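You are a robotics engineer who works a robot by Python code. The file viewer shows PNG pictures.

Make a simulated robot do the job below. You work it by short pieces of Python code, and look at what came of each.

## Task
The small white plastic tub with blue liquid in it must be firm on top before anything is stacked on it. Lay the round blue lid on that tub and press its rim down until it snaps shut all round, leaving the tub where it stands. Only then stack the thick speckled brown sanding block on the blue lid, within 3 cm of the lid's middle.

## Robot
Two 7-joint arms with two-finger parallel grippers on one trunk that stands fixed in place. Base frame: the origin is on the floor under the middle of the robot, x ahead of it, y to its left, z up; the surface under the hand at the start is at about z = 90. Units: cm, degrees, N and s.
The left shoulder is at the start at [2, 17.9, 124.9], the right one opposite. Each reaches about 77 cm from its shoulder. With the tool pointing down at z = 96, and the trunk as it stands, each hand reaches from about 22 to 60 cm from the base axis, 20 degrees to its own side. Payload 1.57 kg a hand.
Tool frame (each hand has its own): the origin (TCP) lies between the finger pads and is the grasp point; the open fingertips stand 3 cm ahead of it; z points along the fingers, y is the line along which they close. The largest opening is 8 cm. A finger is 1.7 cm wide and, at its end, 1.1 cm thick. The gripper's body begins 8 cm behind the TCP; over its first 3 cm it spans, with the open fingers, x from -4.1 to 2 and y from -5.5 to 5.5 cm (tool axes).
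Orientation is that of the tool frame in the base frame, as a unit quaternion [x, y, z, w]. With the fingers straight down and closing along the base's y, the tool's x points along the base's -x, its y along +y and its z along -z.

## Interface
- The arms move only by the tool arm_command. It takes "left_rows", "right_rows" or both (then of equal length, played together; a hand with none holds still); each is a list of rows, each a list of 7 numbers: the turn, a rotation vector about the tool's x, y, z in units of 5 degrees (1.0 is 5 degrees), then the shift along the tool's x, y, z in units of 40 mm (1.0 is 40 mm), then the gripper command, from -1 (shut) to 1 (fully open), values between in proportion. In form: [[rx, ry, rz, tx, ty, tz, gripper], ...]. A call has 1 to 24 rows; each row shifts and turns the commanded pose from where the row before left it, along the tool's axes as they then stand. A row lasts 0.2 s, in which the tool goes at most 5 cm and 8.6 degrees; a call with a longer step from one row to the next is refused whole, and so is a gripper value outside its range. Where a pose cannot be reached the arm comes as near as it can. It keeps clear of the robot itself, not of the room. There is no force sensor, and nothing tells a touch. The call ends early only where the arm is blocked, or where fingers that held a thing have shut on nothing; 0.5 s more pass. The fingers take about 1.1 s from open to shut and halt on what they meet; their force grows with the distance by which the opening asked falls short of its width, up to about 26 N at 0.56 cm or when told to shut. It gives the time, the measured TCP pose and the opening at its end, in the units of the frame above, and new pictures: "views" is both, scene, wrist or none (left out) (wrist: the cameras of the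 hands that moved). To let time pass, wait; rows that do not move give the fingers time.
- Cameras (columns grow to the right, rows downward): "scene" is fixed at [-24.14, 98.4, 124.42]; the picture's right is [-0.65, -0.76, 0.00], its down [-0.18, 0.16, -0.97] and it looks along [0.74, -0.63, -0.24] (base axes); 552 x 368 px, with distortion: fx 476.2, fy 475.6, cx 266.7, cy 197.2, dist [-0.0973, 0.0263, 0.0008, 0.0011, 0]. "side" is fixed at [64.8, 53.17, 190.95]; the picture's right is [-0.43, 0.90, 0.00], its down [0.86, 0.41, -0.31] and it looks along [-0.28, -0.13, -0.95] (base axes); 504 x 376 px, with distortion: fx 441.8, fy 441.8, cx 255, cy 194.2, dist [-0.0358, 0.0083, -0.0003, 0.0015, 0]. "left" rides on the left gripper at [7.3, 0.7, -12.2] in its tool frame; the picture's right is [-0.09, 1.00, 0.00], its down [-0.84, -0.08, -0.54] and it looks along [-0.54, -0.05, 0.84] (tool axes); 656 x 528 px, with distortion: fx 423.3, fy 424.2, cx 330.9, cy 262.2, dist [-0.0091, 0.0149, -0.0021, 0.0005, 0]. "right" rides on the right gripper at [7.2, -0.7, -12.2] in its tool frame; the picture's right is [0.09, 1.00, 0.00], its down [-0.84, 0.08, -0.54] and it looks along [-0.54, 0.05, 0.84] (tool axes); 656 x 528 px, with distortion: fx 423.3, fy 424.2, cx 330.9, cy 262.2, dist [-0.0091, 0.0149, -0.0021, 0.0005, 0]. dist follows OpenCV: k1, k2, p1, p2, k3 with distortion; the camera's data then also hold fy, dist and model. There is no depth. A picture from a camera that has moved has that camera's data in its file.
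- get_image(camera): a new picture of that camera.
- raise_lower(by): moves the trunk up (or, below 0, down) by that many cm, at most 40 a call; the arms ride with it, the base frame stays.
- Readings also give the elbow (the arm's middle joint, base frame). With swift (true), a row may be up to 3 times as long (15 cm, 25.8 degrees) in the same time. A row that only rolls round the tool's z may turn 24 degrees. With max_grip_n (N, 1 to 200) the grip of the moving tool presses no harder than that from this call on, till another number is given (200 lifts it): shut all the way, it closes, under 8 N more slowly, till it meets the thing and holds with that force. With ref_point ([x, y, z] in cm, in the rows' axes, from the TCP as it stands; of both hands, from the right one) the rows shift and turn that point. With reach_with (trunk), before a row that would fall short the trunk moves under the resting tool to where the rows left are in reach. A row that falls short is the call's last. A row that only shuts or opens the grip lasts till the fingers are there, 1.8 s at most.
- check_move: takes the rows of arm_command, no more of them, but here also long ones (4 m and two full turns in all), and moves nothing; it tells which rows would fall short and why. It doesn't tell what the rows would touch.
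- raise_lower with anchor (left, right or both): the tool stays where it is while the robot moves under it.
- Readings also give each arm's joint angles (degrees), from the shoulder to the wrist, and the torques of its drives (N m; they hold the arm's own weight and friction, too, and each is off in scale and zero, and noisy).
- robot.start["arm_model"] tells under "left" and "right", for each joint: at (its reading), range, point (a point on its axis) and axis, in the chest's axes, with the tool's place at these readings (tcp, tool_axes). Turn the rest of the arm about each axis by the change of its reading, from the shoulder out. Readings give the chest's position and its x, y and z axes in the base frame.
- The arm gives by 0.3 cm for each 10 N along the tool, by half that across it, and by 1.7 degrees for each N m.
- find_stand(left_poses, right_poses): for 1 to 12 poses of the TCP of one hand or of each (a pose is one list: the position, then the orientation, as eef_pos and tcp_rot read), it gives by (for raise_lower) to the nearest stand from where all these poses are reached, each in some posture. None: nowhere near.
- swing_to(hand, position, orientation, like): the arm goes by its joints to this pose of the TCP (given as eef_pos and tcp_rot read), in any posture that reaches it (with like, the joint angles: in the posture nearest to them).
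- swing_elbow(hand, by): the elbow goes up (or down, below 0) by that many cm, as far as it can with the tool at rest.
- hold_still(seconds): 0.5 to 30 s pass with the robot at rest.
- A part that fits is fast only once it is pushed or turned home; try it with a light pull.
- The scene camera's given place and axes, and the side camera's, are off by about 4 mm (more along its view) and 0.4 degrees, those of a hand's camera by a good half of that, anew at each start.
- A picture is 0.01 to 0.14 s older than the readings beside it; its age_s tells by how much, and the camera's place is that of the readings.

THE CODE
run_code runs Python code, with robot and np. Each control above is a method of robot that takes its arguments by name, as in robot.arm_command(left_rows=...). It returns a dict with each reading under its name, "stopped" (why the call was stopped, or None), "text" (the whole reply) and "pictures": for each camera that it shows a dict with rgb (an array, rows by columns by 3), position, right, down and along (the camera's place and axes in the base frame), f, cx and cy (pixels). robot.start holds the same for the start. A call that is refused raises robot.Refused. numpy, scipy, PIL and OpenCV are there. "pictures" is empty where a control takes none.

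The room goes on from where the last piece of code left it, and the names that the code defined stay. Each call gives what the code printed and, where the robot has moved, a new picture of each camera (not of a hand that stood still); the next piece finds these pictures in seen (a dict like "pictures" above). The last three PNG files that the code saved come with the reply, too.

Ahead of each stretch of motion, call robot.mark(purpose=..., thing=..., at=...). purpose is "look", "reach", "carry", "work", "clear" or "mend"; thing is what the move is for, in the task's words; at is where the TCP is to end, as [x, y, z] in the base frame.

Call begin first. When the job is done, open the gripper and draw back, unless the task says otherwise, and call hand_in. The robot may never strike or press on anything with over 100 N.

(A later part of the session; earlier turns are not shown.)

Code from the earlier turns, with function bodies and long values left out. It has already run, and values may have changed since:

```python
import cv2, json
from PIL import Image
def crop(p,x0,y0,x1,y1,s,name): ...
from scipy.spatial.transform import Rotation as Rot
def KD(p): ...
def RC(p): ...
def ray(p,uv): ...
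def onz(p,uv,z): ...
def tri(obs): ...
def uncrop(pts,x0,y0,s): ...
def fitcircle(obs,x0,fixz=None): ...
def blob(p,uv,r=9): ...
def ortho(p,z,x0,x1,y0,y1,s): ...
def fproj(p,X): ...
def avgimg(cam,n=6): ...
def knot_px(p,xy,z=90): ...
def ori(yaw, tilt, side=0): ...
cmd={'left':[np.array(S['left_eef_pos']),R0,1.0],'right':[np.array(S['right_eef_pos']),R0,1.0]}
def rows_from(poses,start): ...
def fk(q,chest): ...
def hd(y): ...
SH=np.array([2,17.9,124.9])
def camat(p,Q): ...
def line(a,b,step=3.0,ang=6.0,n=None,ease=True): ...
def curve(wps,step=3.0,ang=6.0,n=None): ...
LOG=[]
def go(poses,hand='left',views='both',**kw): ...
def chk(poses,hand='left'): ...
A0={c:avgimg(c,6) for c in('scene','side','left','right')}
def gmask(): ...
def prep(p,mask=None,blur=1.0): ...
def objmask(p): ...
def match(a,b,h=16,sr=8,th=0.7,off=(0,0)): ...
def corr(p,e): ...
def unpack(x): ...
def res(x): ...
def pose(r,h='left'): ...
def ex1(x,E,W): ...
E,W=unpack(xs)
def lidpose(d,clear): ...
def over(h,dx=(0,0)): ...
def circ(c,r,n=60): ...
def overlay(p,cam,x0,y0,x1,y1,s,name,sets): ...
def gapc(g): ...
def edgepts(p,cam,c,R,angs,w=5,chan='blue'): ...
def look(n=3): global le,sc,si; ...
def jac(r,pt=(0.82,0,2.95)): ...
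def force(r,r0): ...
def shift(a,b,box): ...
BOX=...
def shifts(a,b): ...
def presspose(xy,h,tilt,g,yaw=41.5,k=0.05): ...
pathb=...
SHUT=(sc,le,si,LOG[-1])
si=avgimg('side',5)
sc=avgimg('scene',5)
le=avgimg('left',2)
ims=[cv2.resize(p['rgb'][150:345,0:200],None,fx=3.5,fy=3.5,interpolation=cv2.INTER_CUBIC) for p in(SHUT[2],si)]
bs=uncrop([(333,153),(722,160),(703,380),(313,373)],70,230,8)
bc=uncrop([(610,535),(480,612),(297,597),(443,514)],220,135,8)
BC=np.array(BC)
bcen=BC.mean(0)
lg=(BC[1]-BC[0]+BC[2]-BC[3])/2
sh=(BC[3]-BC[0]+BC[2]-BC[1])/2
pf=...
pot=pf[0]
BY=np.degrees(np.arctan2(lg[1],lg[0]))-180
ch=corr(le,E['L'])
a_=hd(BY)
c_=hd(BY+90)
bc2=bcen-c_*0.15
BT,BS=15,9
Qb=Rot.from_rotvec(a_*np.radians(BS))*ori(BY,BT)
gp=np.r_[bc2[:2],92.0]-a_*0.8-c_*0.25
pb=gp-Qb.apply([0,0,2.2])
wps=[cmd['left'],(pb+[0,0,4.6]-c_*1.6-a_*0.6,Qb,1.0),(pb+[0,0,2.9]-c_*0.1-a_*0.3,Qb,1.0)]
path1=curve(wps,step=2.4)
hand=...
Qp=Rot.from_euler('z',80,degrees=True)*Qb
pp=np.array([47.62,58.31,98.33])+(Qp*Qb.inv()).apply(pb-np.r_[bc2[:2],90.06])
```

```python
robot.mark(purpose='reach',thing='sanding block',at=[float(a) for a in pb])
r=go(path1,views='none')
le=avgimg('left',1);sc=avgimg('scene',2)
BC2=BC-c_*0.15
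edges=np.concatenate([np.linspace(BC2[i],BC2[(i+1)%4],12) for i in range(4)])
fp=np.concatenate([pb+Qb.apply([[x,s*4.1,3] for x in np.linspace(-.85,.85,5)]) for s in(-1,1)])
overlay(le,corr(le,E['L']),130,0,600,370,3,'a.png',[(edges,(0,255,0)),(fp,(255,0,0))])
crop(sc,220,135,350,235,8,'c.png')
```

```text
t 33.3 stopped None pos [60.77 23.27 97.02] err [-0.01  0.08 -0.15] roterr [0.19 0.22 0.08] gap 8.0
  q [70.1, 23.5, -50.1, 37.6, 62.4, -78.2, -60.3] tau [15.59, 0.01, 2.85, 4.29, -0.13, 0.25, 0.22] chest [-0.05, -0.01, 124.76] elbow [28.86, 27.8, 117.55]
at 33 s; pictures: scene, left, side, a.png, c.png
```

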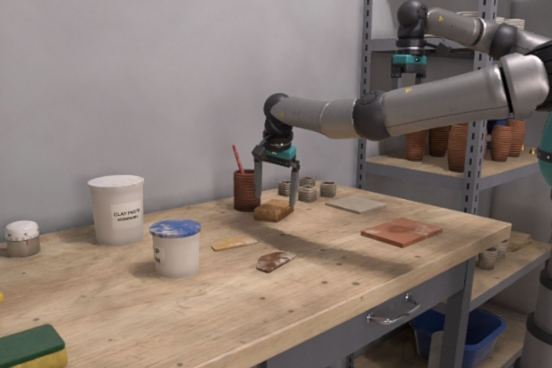

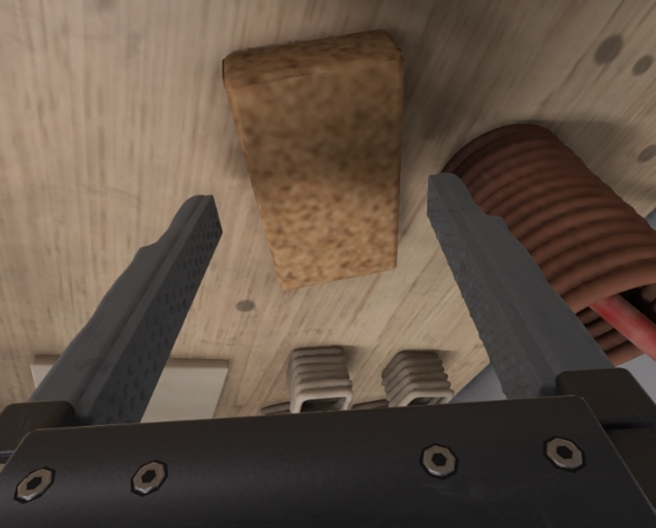

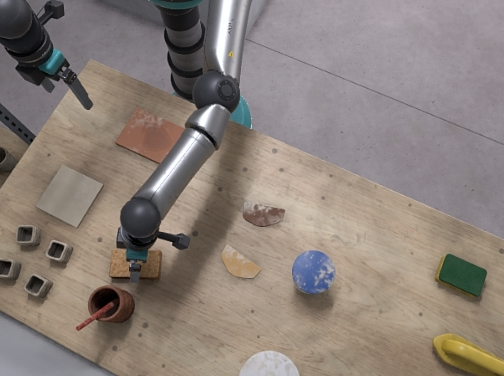

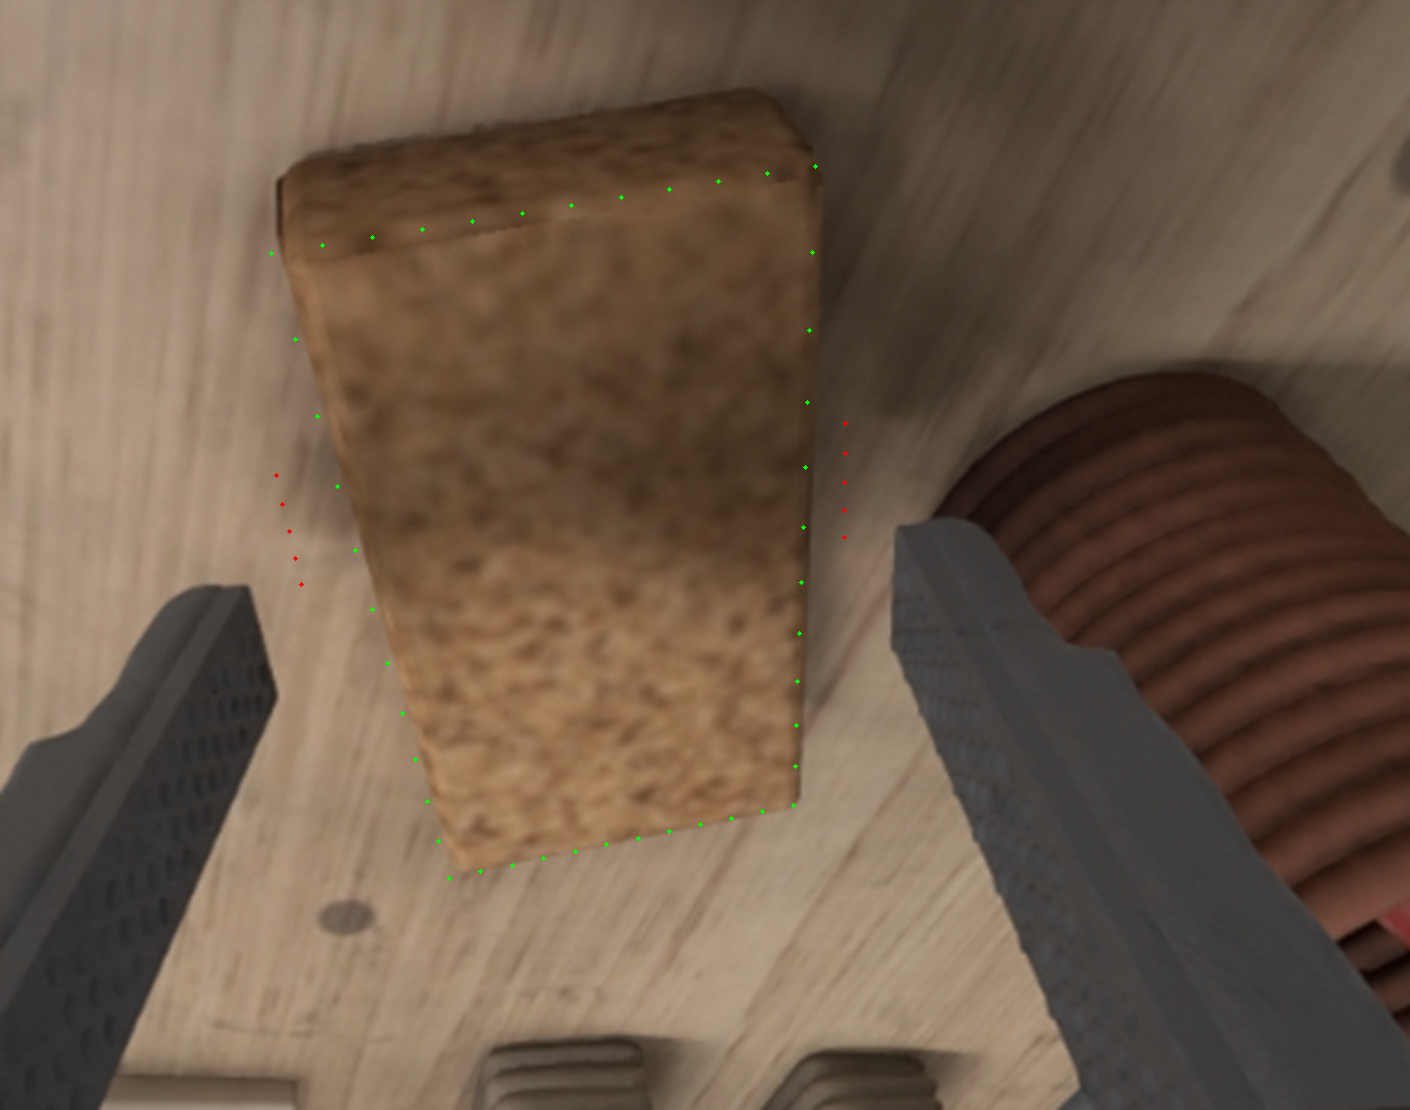

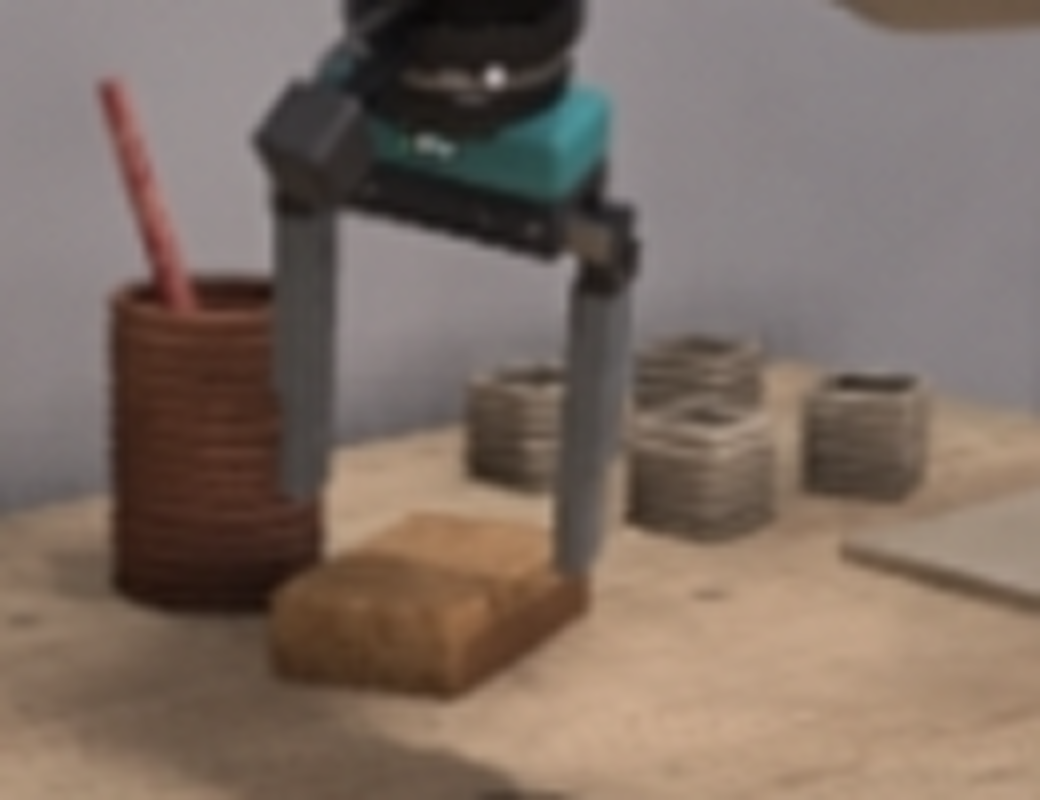

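```python
print(tri([(W['side'],bs[2]),(W['scene'],uncrop([(272,597)],220,135,8)[0])]))
bc2=bcen-c_*0.03+a_*0.05
pb2=pb+c_*0.12+[0,0,0.02]
path=line(cmd['left'],(pb2,Qb,1.0),n=4)
robot.mark(purpose='reach',thing='sanding block',at=[float(a) for a in pb2])
r=go(path+[(pb2,Qb,1.0),(pb2,Qb,-1.0)],views='none',max_grip_n=14)
le=avgimg('left',1);sc=avgimg('scene',2);GB=(le,LOG[-1])
overlay(le,corr(le,E['L']),130,0,600,370,3,'a.png',[(edges+c_*0.12,(0,255,0))])
crop(sc,220,135,350,235,8,'c.png')
```

```text
(array([62.72, 28.24, 92.74]), [array([-0., -0.]), array([-0.,  0.])])
t 35.5 stopped None pos [61.01 23.02 94.17] err [-0.09  0.01 -0.12] roterr [0.22 0.06 0.1 ] gap 6.41
  q [69.4, 20.2, -50.0, 30.0, 61.9, -73.5, -64.3] tau [15.19, 0.4, 2.68, 4.38, -0.03, 0.17, 0.23] chest [-0.06, 0.0, 124.76] elbow [28.61, 25.82, 116.98]
at 36 s; pictures: scene, left, side, a.png, c.png
```

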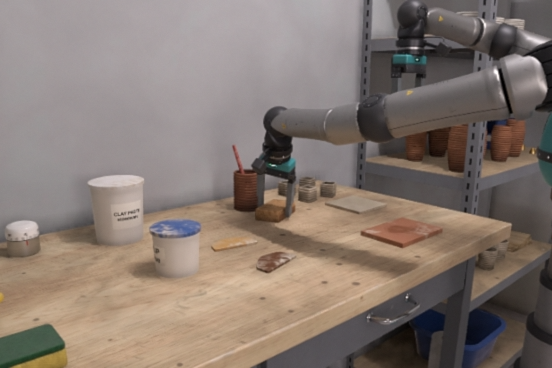

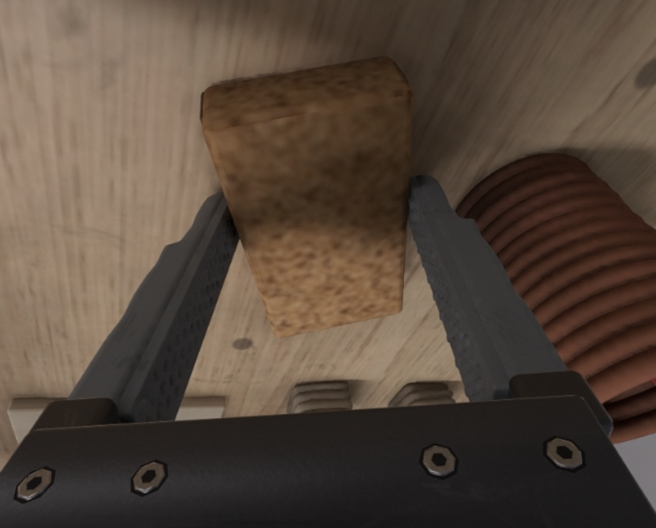

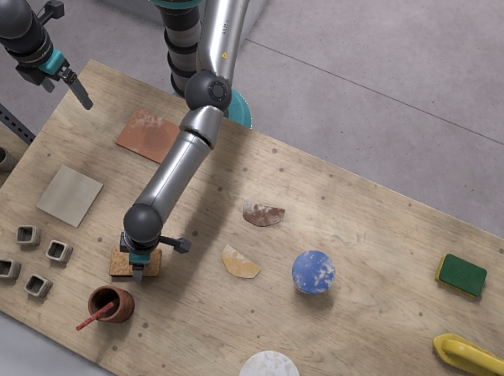

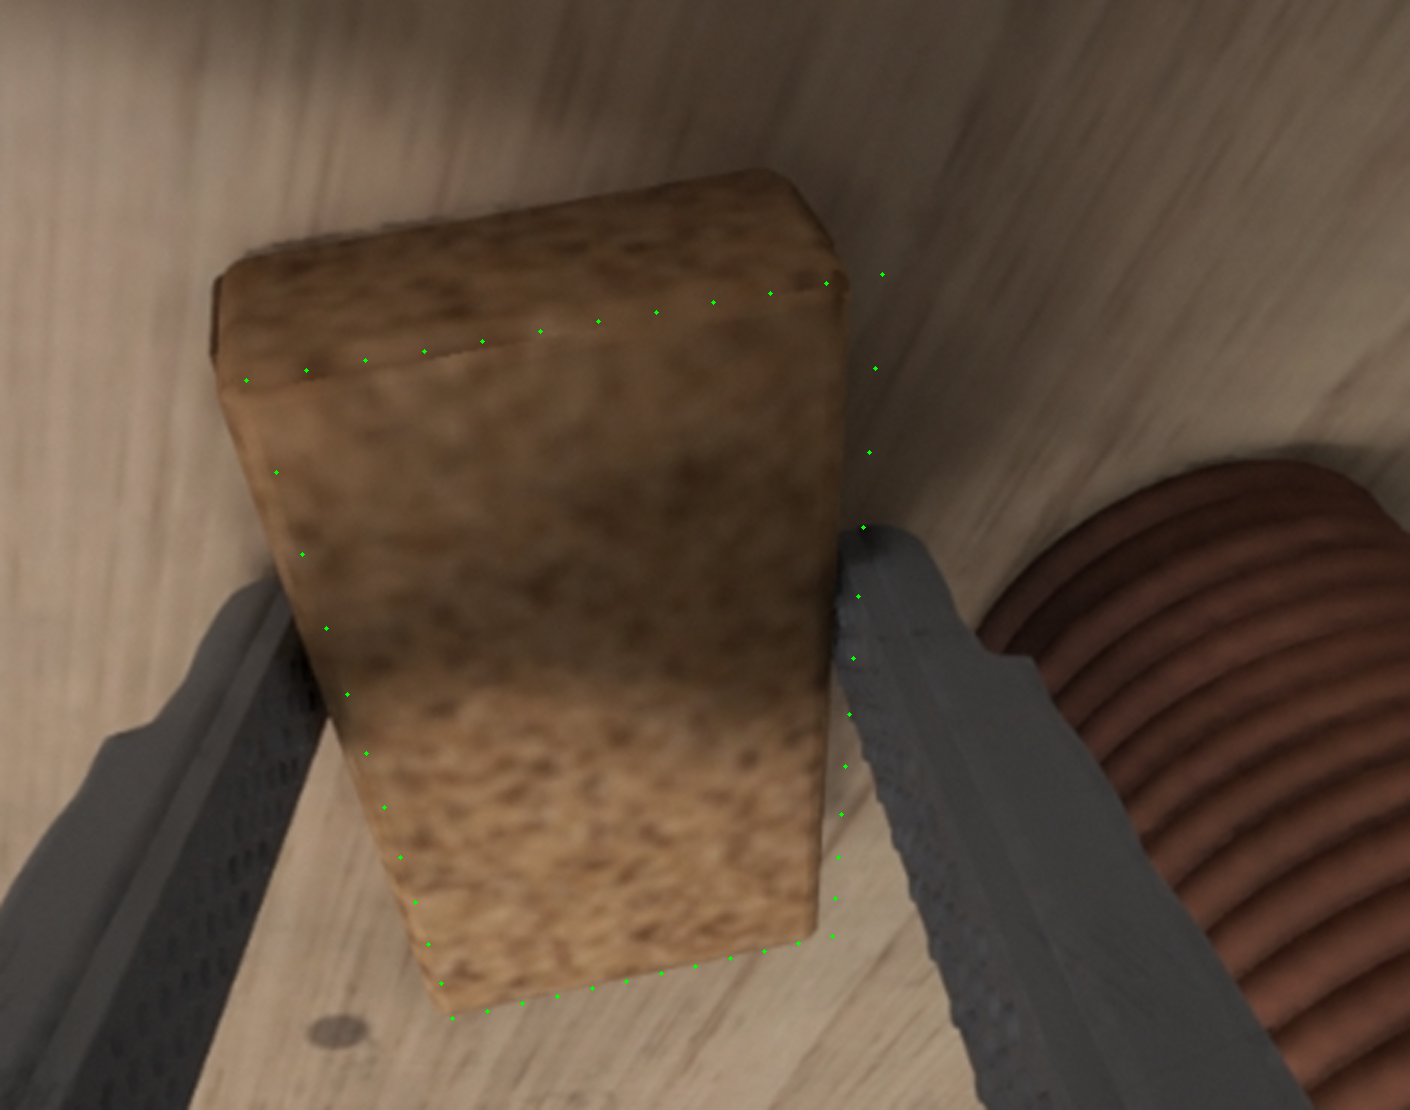

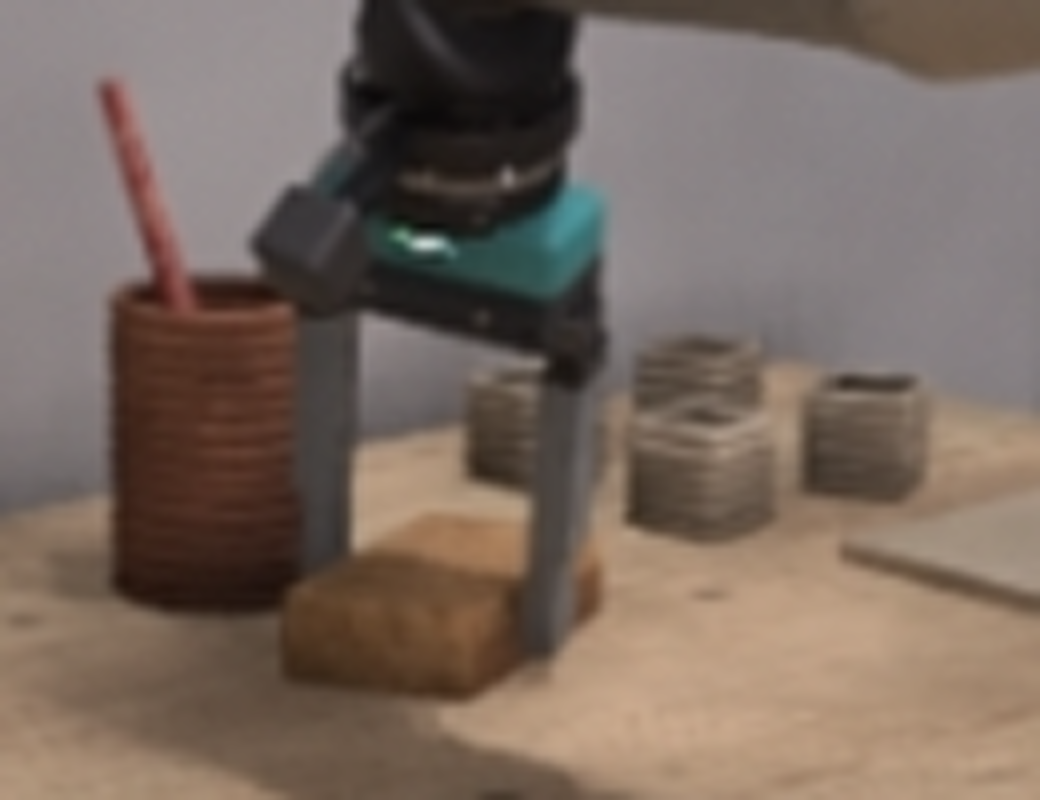

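```python
bc3=np.r_[(bc2-c_*0.3)[:2],90.06]
pG2,QG2=pose(GB[1]); offb=Qb.inv().apply(bc3-pG2); print(offb)
Qp=Rot.from_euler('z',75,degrees=True)*Qb
LC=np.array([47.62,58.31,98.32])
def place(h,g=-1.0): return (LC+[0,0,h]-Qp.apply(offb),Qp,g)
robot.mark(purpose='carry',thing='sanding block',at=[float(a) for a in place(0)[0]])
r=go([(pb2+[0,0,0.6],Qb,-1.0),(pb2+[-0.3,0.1,1.9],Qb,-1.0),(pb2+[-0.9,0.5,3.4],Qb,-1.0)],views='none')
le=avgimg('left',1);sc=avgimg('scene',1)
print(shift(GB[0],le,(250,130,380,170)),shift(GB[0],le,(290,260,390,305)))
crop(sc,220,135,350,235,8,'c.png')
```

```text
[-0.35 -0.29  4.36]
t 36.6 stopped None pos [60.01 23.51 97.64] err [-0.19  0.   -0.05] roterr [0.22 0.06 0.1 ] gap 6.41
  q [68.7, 25.9, -49.1, 42.9, 61.9, -79.9, -58.3] tau [15.48, -0.26, 3.6, 3.82, 0.1, 0.19, 0.15] chest [-0.05, -0.01, 124.76] elbow [27.94, 28.73, 116.82]
[0.12 0.01] [-0.    0.03]
at 37 s; pictures: scene, left, side, c.png
```

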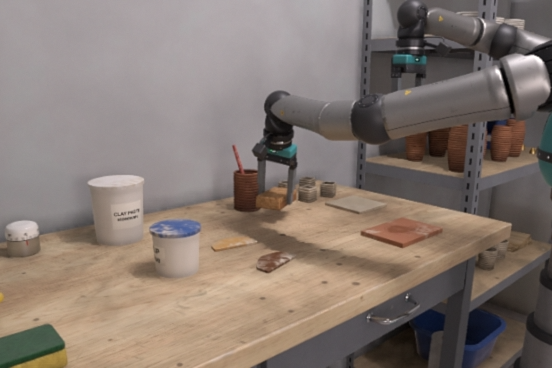

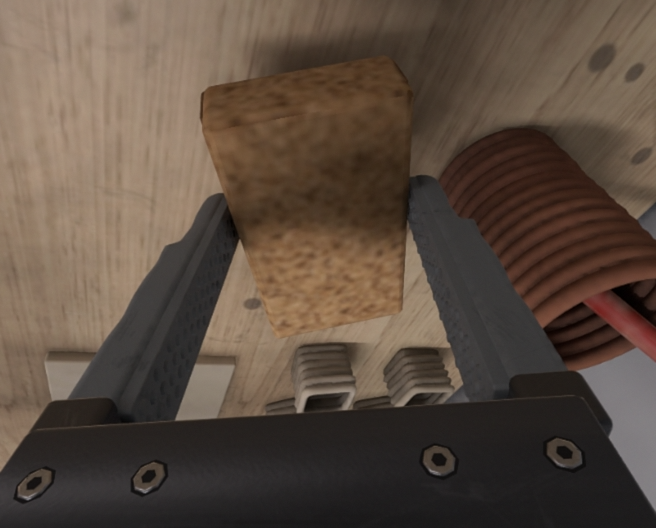

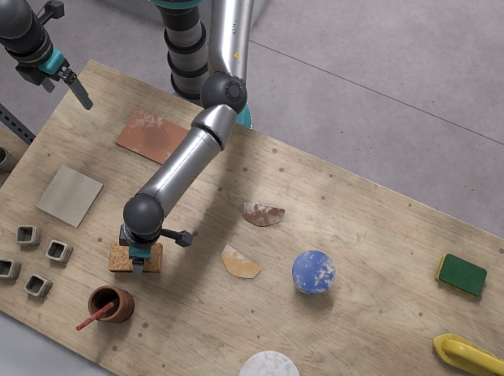

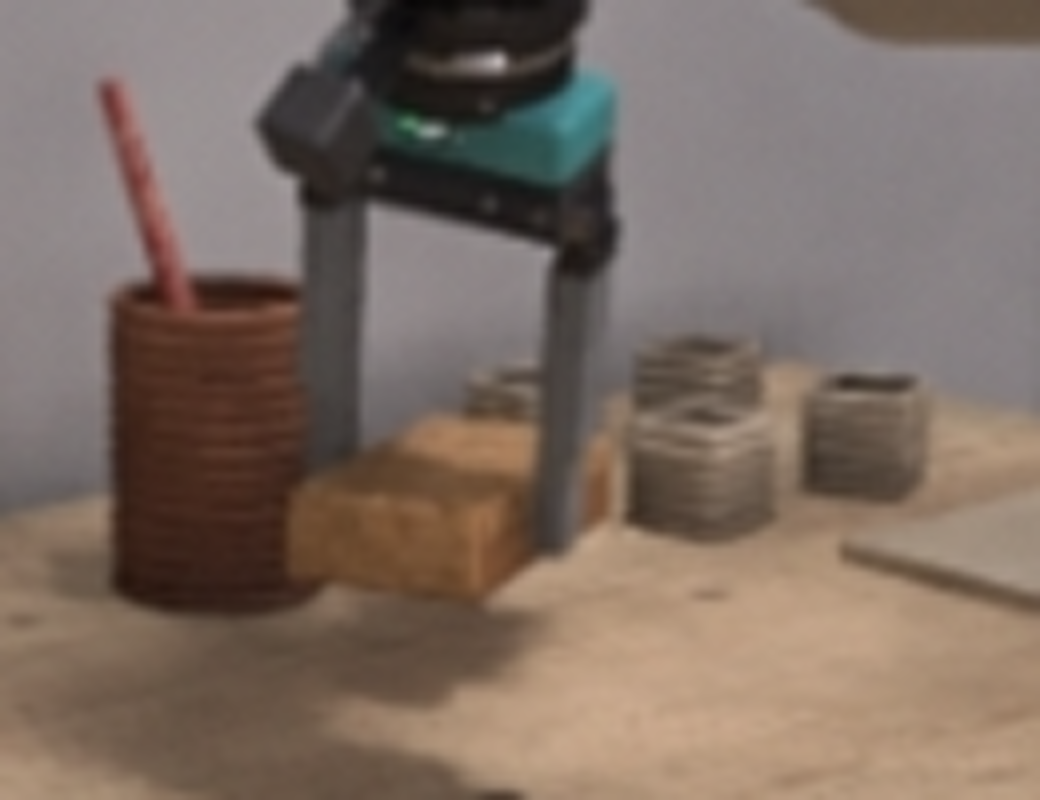

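```python
Rz=lambda a:Rot.from_euler('z',a,degrees=True)
wps=[cmd['left'],(np.array([57.3,29,102.3]),Rz(10)*Qb,-1.0),(np.array([53,42.5,106]),Rz(40)*Qb,-1.0),(place(2.9)[0]+[1.0,-2.3,0],Rz(70)*Qb,-1.0),place(1.2)]
path=curve(wps,step=3.2,ang=6.5)
bx=np.array([Qb.inv().apply(bc3+a_*i*5.5+c_*j*3.1-pG2) for i in(-1,-.5,0,.5,1) for j in(-1,0,1)])
for p,Q,g in path:
    X=p+Q.apply(bx); print(p,'pot',(np.linalg.norm(X[:,:2]-pot[:2],axis=1).min()-3.7).round(1),'tub',(np.linalg.norm(X[:,:2]-LC[:2],axis=1).min()-4.5).round(1),'bottom',X[:,2].min().round(1),'wrist',np.linalg.norm(p+Q.apply([0,0,-21])-SH).round(1))
t=chk(path+[place(-0.1)]);print(t)
assert t.startswith('every')
robot.mark(purpose='carry',thing='sanding block',at=[float(a) for a in place(0)[0]])
r=go(path,views='none')
look(3);print(shift(GB[0],le,(250,130,380,170)),shift(GB[0],le,(290,260,390,305)));shifts(SHUT[0],sc)
overlay(si,W['side'],270,225,360,315,10,'c.png',[(circ(LC,4.5,30),(0,255,0))])
```

```text
[59.61 24.48 98.74] pot 3.3 tub 27.1 bottom 94.6 wrist 53.6
[ 58.87  25.77 100.02] pot 3.2 tub 25.5 bottom 95.9 wrist 52.8
[ 58.03  27.39 101.35] pot 3.6 tub 23.5 bottom 97.2 wrist 52.1
[ 57.15  29.36 102.47] pot 4.7 tub 21.2 bottom 98.4 wrist 51.4
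[ 56.3   31.72 103.48] pot 6.5 tub 18.5 bottom 99.4 wrist 50.9
[ 55.47  34.43 104.48] pot 9.2 tub 15.5 bottom 100.4 wrist 50.6
[ 54.64  37.36 105.32] pot 11.8 tub 12.3 bottom 101.2 wrist 50.6
[ 53.74  40.34 105.86] pot 14.0 tub 9.2 bottom 101.8 wrist 50.7
[ 52.73  43.2  106.  ] pot 16.6 tub 6.2 bottom 101.9 wrist 50.8
[ 51.58  45.97 105.96] pot 19.6 tub 3.4 bottom 101.9 wrist 51.0
[ 50.38  48.63 105.88] pot 22.7 tub 1.0 bottom 101.8 wrist 51.2
[ 49.23  51.08 105.74] pot 25.7 tub -0.8 bottom 101.6 wrist 51.5
[ 48.2   53.26 105.57] pot 28.4 tub -2.8 bottom 101.5 wrist 52.0
[ 47.36  55.12 105.37] pot 30.8 tub -3.5 bottom 101.3 wrist 52.4
[ 46.71  56.6  104.67] pot 32.7 tub -3.2 bottom 100.6 wrist 52.9
[ 46.23  57.7  103.63] pot 34.2 tub -4.5 bottom 99.5 wrist 53.2
every row is in reach
t 40.2 stopped None pos [ 46.14  57.74 103.46] err [-0.09  0.04 -0.17] roterr [-0.06 -0.25 -0.02] gap 6.41
  q [62.6, 60.9, -39.0, 50.1, 56.5, -84.7, -11.0] tau [10.15, 4.47, 3.44, 3.69, -0.31, 0.18, 0.26] chest [0.07, 0.06, 124.76] elbow [16.67, 42.6, 119.59]
[-0.57  0.62] [ 0.03 -0.26]
label [ 0.01 -0.14]
tubbase [-0.94  0.17]
lidR [ 0.93 -0.12]
lidL [-0.04 -0.16]
lidfront [-0.13  0.2 ]
clay [ 0.01 -0.05]
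rib [ 0.01 -0.01]
at 40 s; pictures: scene, left, side, a.png, b.png, c.png
```

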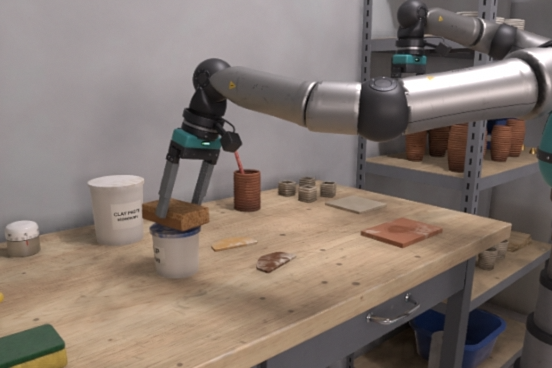

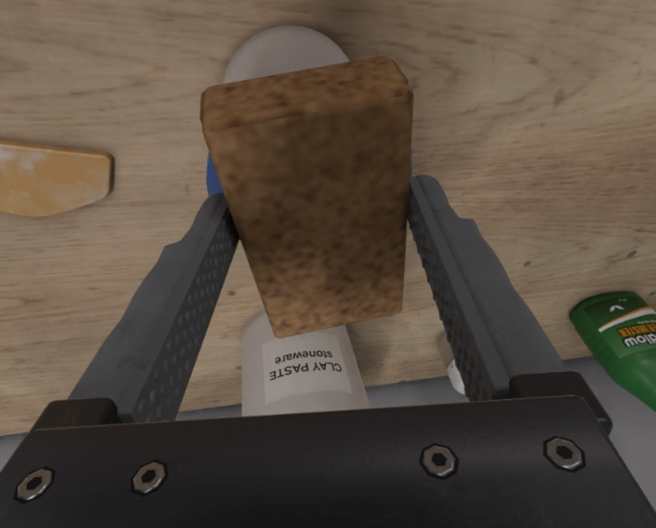

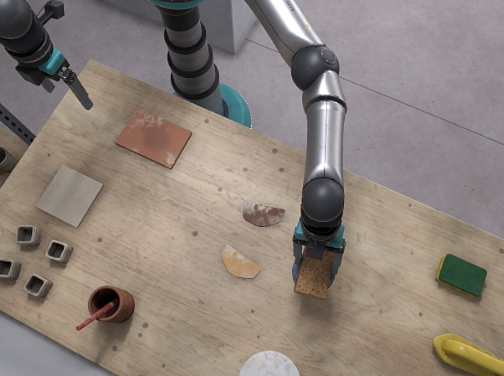

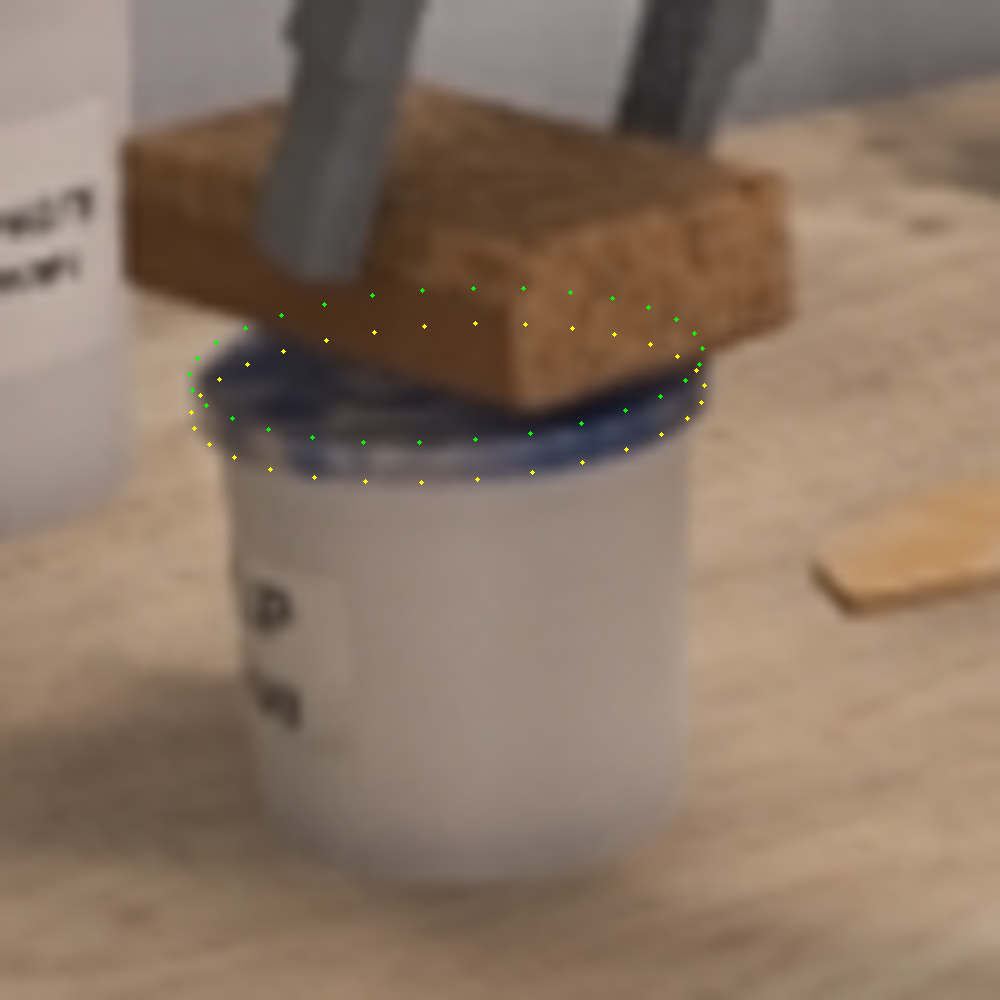

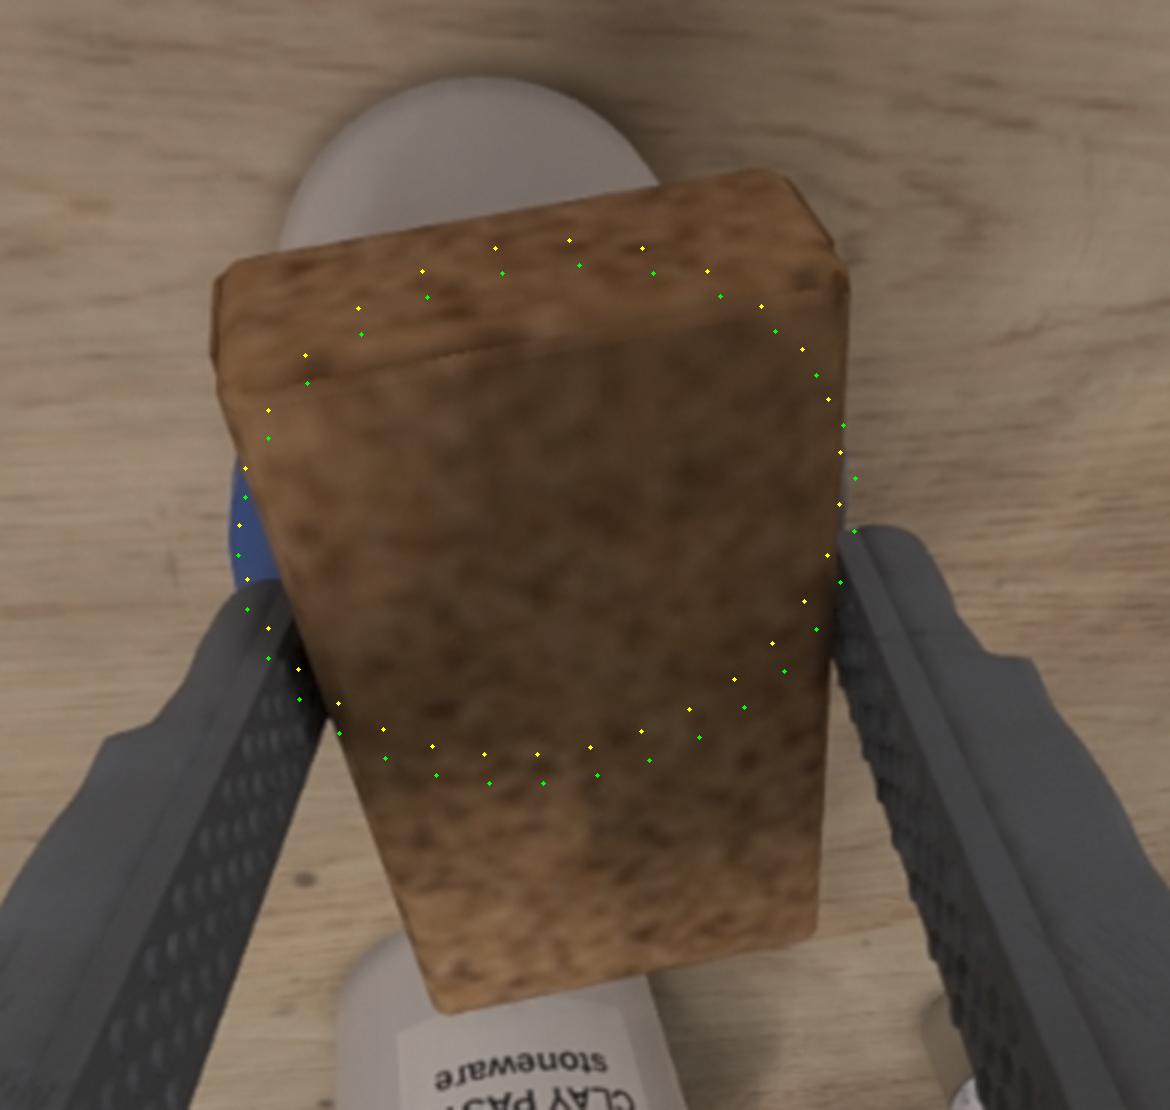

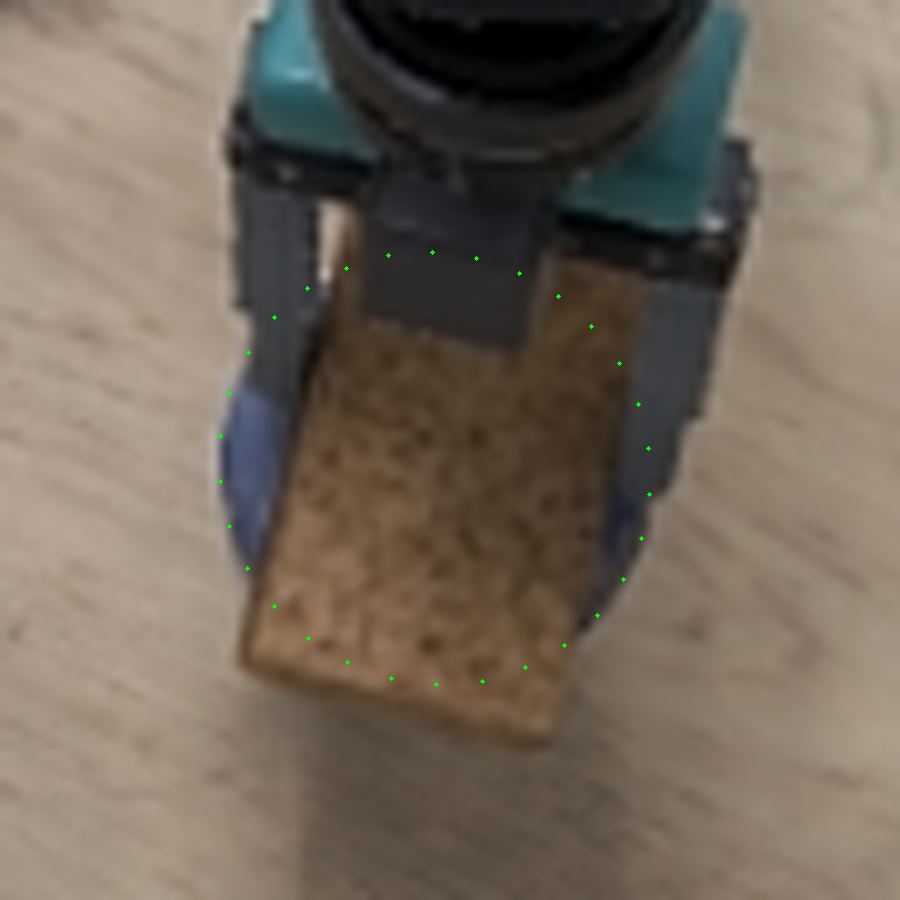

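```python
HV=LOG[-1]
robot.mark(purpose='carry',thing='sanding block',at=[float(a) for a in place(0.08)[0]])
r=go([place(0.7),place(0.3),place(0.08)],views='none');force(r,HV)
robot.mark(purpose='clear',thing='sanding block',at=[38,52,113])
r=go([place(0.08,1.0)],views='none')
look(3);shifts(SHUT[0],sc)
```

```text
t 41.0 stopped None pos [ 46.1   57.71 102.45] err [-0.13  0.01 -0.06] roterr [-0.08 -0.01 -0.01] gap 6.41
  q [61.3, 60.8, -38.8, 50.0, 56.8, -83.4, -10.9] tau [9.34, 4.34, 3.61, 3.6, -0.05, 0.18, 0.26] chest [0.04, 0.05, 124.76] elbow [16.74, 42.57, 119.1]
F [-0.13 -0.14 -1.12] resid [ 0.29 -0.11 -0.42 -0.08 -0.21 -0.11  0.  ]
t 41.7 stopped None pos [ 46.03  57.72 102.31] err [-0.2   0.02 -0.2 ] roterr [-0.08  0.12 -0.11] gap 8.0
  q [61.0, 60.8, -38.8, 50.2, 56.8, -83.3, -10.7] tau [9.88, 5.25, 4.01, 3.75, -0.14, 0.24, 0.22] chest [0.06, 0.06, 124.76] elbow [16.71, 42.39, 119.18]
label [-0.03 -0.17]
tubbase [-0.88  0.16]
lidR [0.77 1.41]
lidL [0.18 1.38]
lidfront [-6.    0.62]
clay [ 0.01 -0.07]
rib [-0. -0.]
at 42 s; pictures: scene, left, side, a.png, b.png
```

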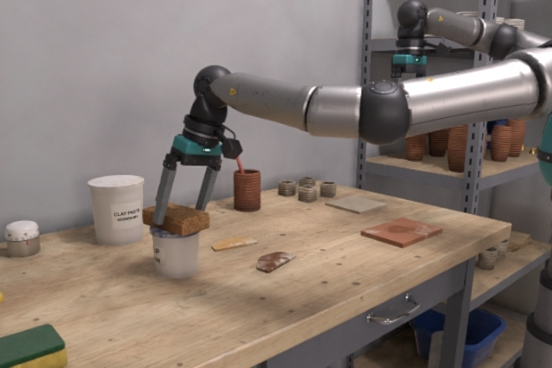

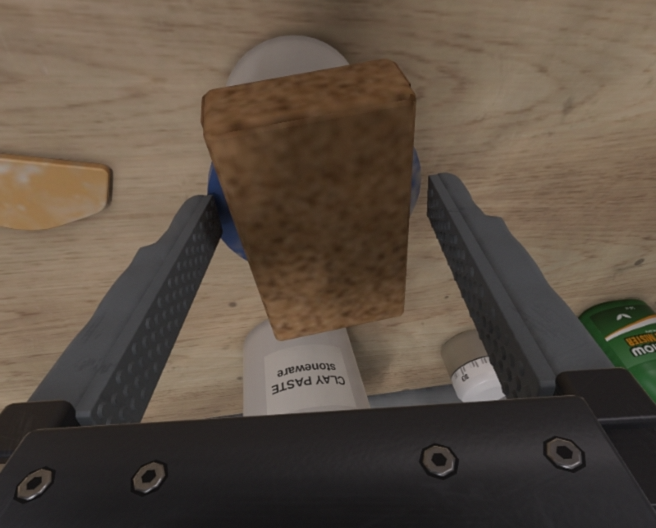

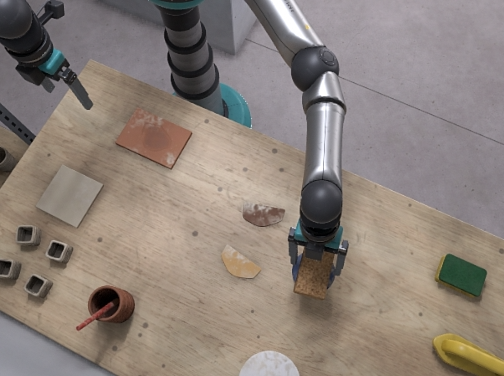

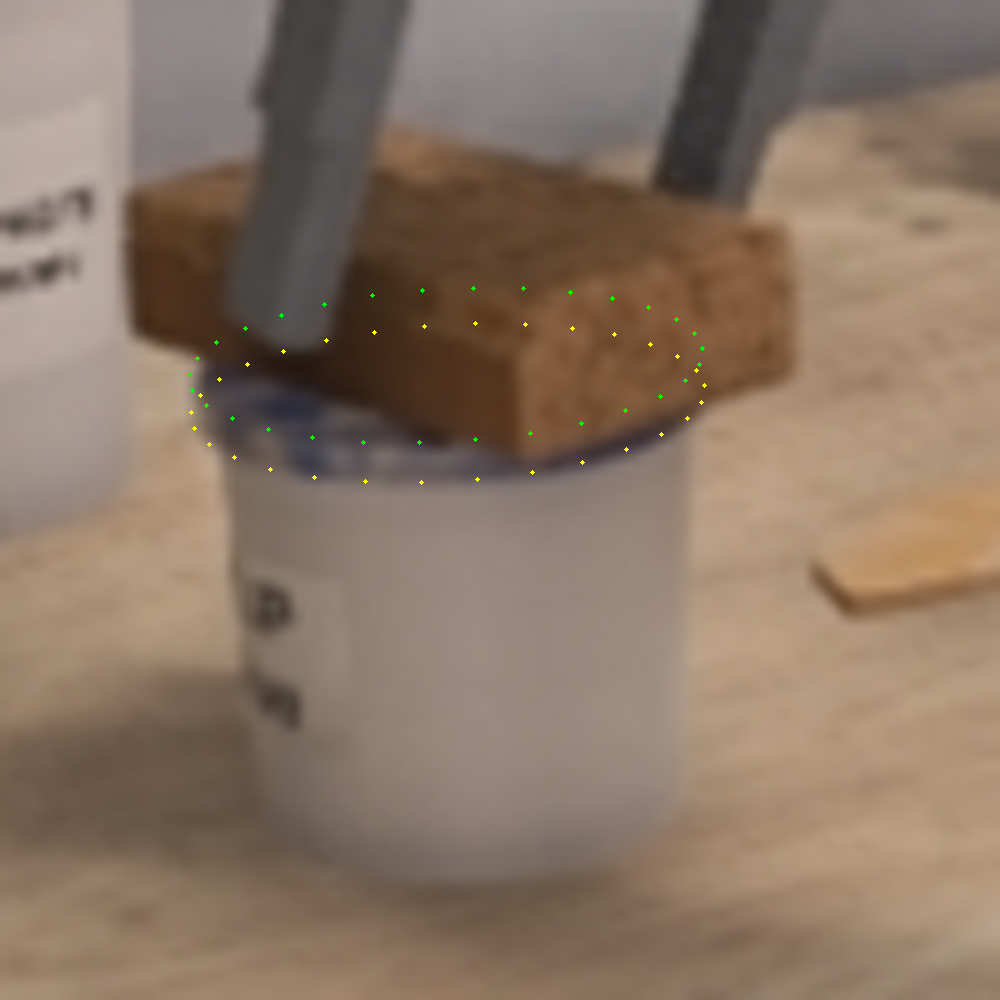

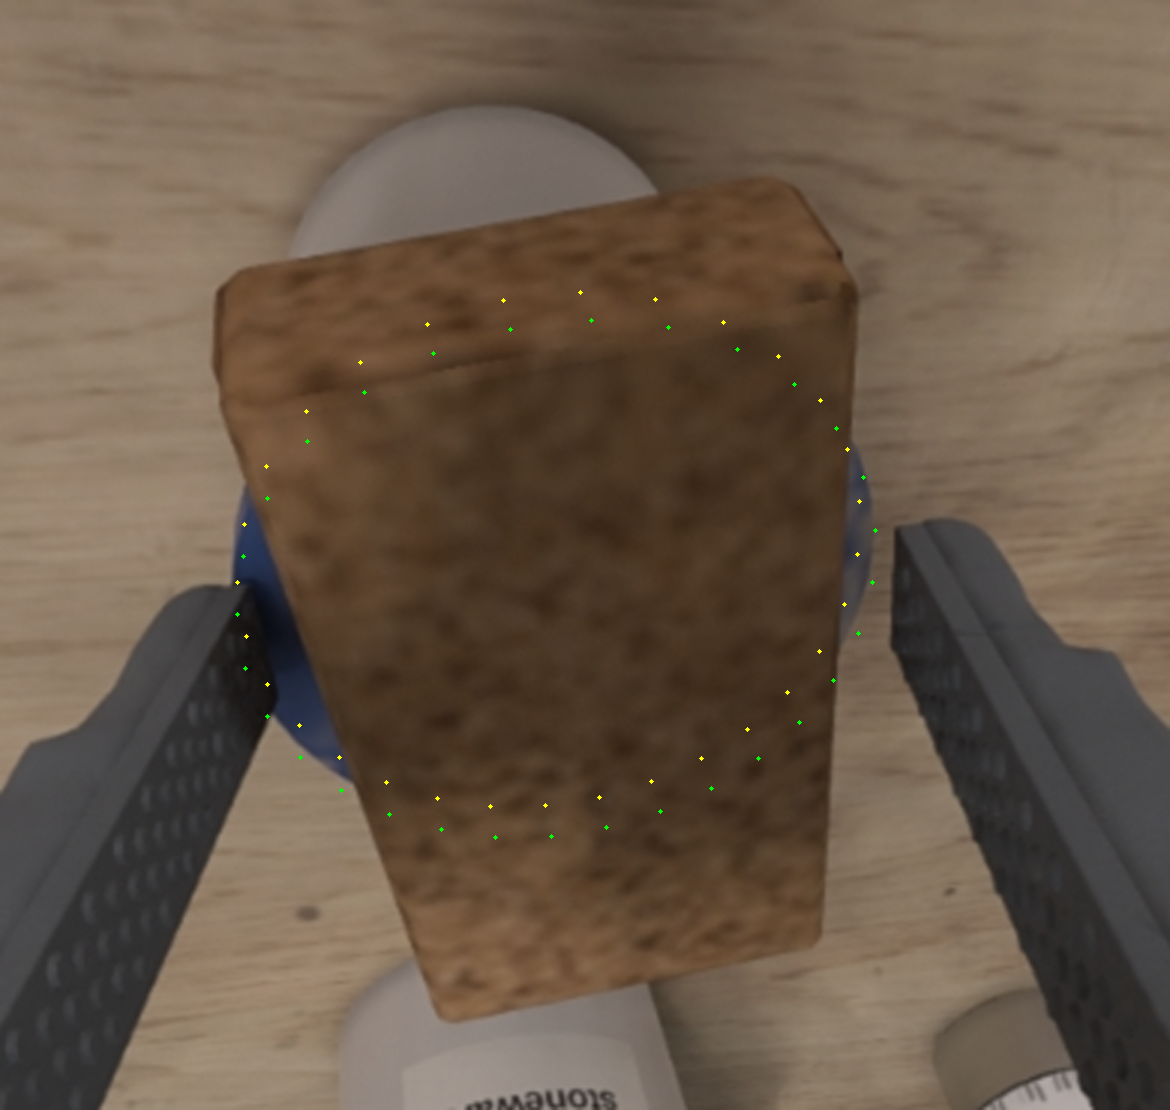

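```python
p=cmd['left'][0].copy(); b_=hd(BY+75)
path=curve([cmd['left'],(p-b_*0.8+[0,0,4.2],Qp,1.0),(np.array([38,52,113.]),Qp,1.0)],step=2.8)
t=chk(path);print(t);assert t.startswith('every')
robot.mark(purpose='clear',thing='sanding block',at=[38,52,113])
r=go(path,views='none')
sc=avgimg('scene',5);si=avgimg('side',5)
overlay(si,W['side'],270,225,360,315,10,'c.png',[(circ(LC,4.5,30),(0,255,0)),(LC[None]+[0,0,2.7],(255,0,0))])
crop(sc,130,190,230,290,10,'a.png')
Image.fromarray(cv2.resize(np.hstack([A0['side']['rgb'],si['rgb']]),None,fx=1.5,fy=1.5)).save('b.png')
for k,bx_ in{'pot':(86,284,136,330),'rib1':(240,198,288,230),'rib2':(218,240,264,282),'sponge':(432,250,490,300),'tile':(34,162,106,228),'slab':(114,106,194,170),'posts':(10,222,76,300)}.items(): print(k,shift(A0['side'],si,bx_))
print('tub label',shift(A0['scene'],sc,BOX['label']))
```

```text
every row is in reach
t 43.5 stopped None pos [ 37.89  52.08 112.9 ] err [-0.11  0.08 -0.1 ] roterr [ 0.05 -0.13  0.  ] gap 8.0
  q [55.5, 83.3, -35.6, 89.3, 73.5, -96.9, 9.2] tau [7.27, 5.35, 5.77, 1.58, -0.21, 0.01, 0.13] chest [0.08, 0.07, 124.79] elbow [7.53, 46.76, 123.83]
pot [-0.01  0.  ]
rib1 [-0.78 -0.13]
rib2 [-0.33 -0.14]
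sponge [0.01 0.  ]
tile [-0.01 -0.  ]
slab [-0. -0.]
posts [-0.02 -0.01]
tub label [ 0.9 -0.1]
at 43 s; pictures: scene, left, side, c.png, a.png, b.png
```

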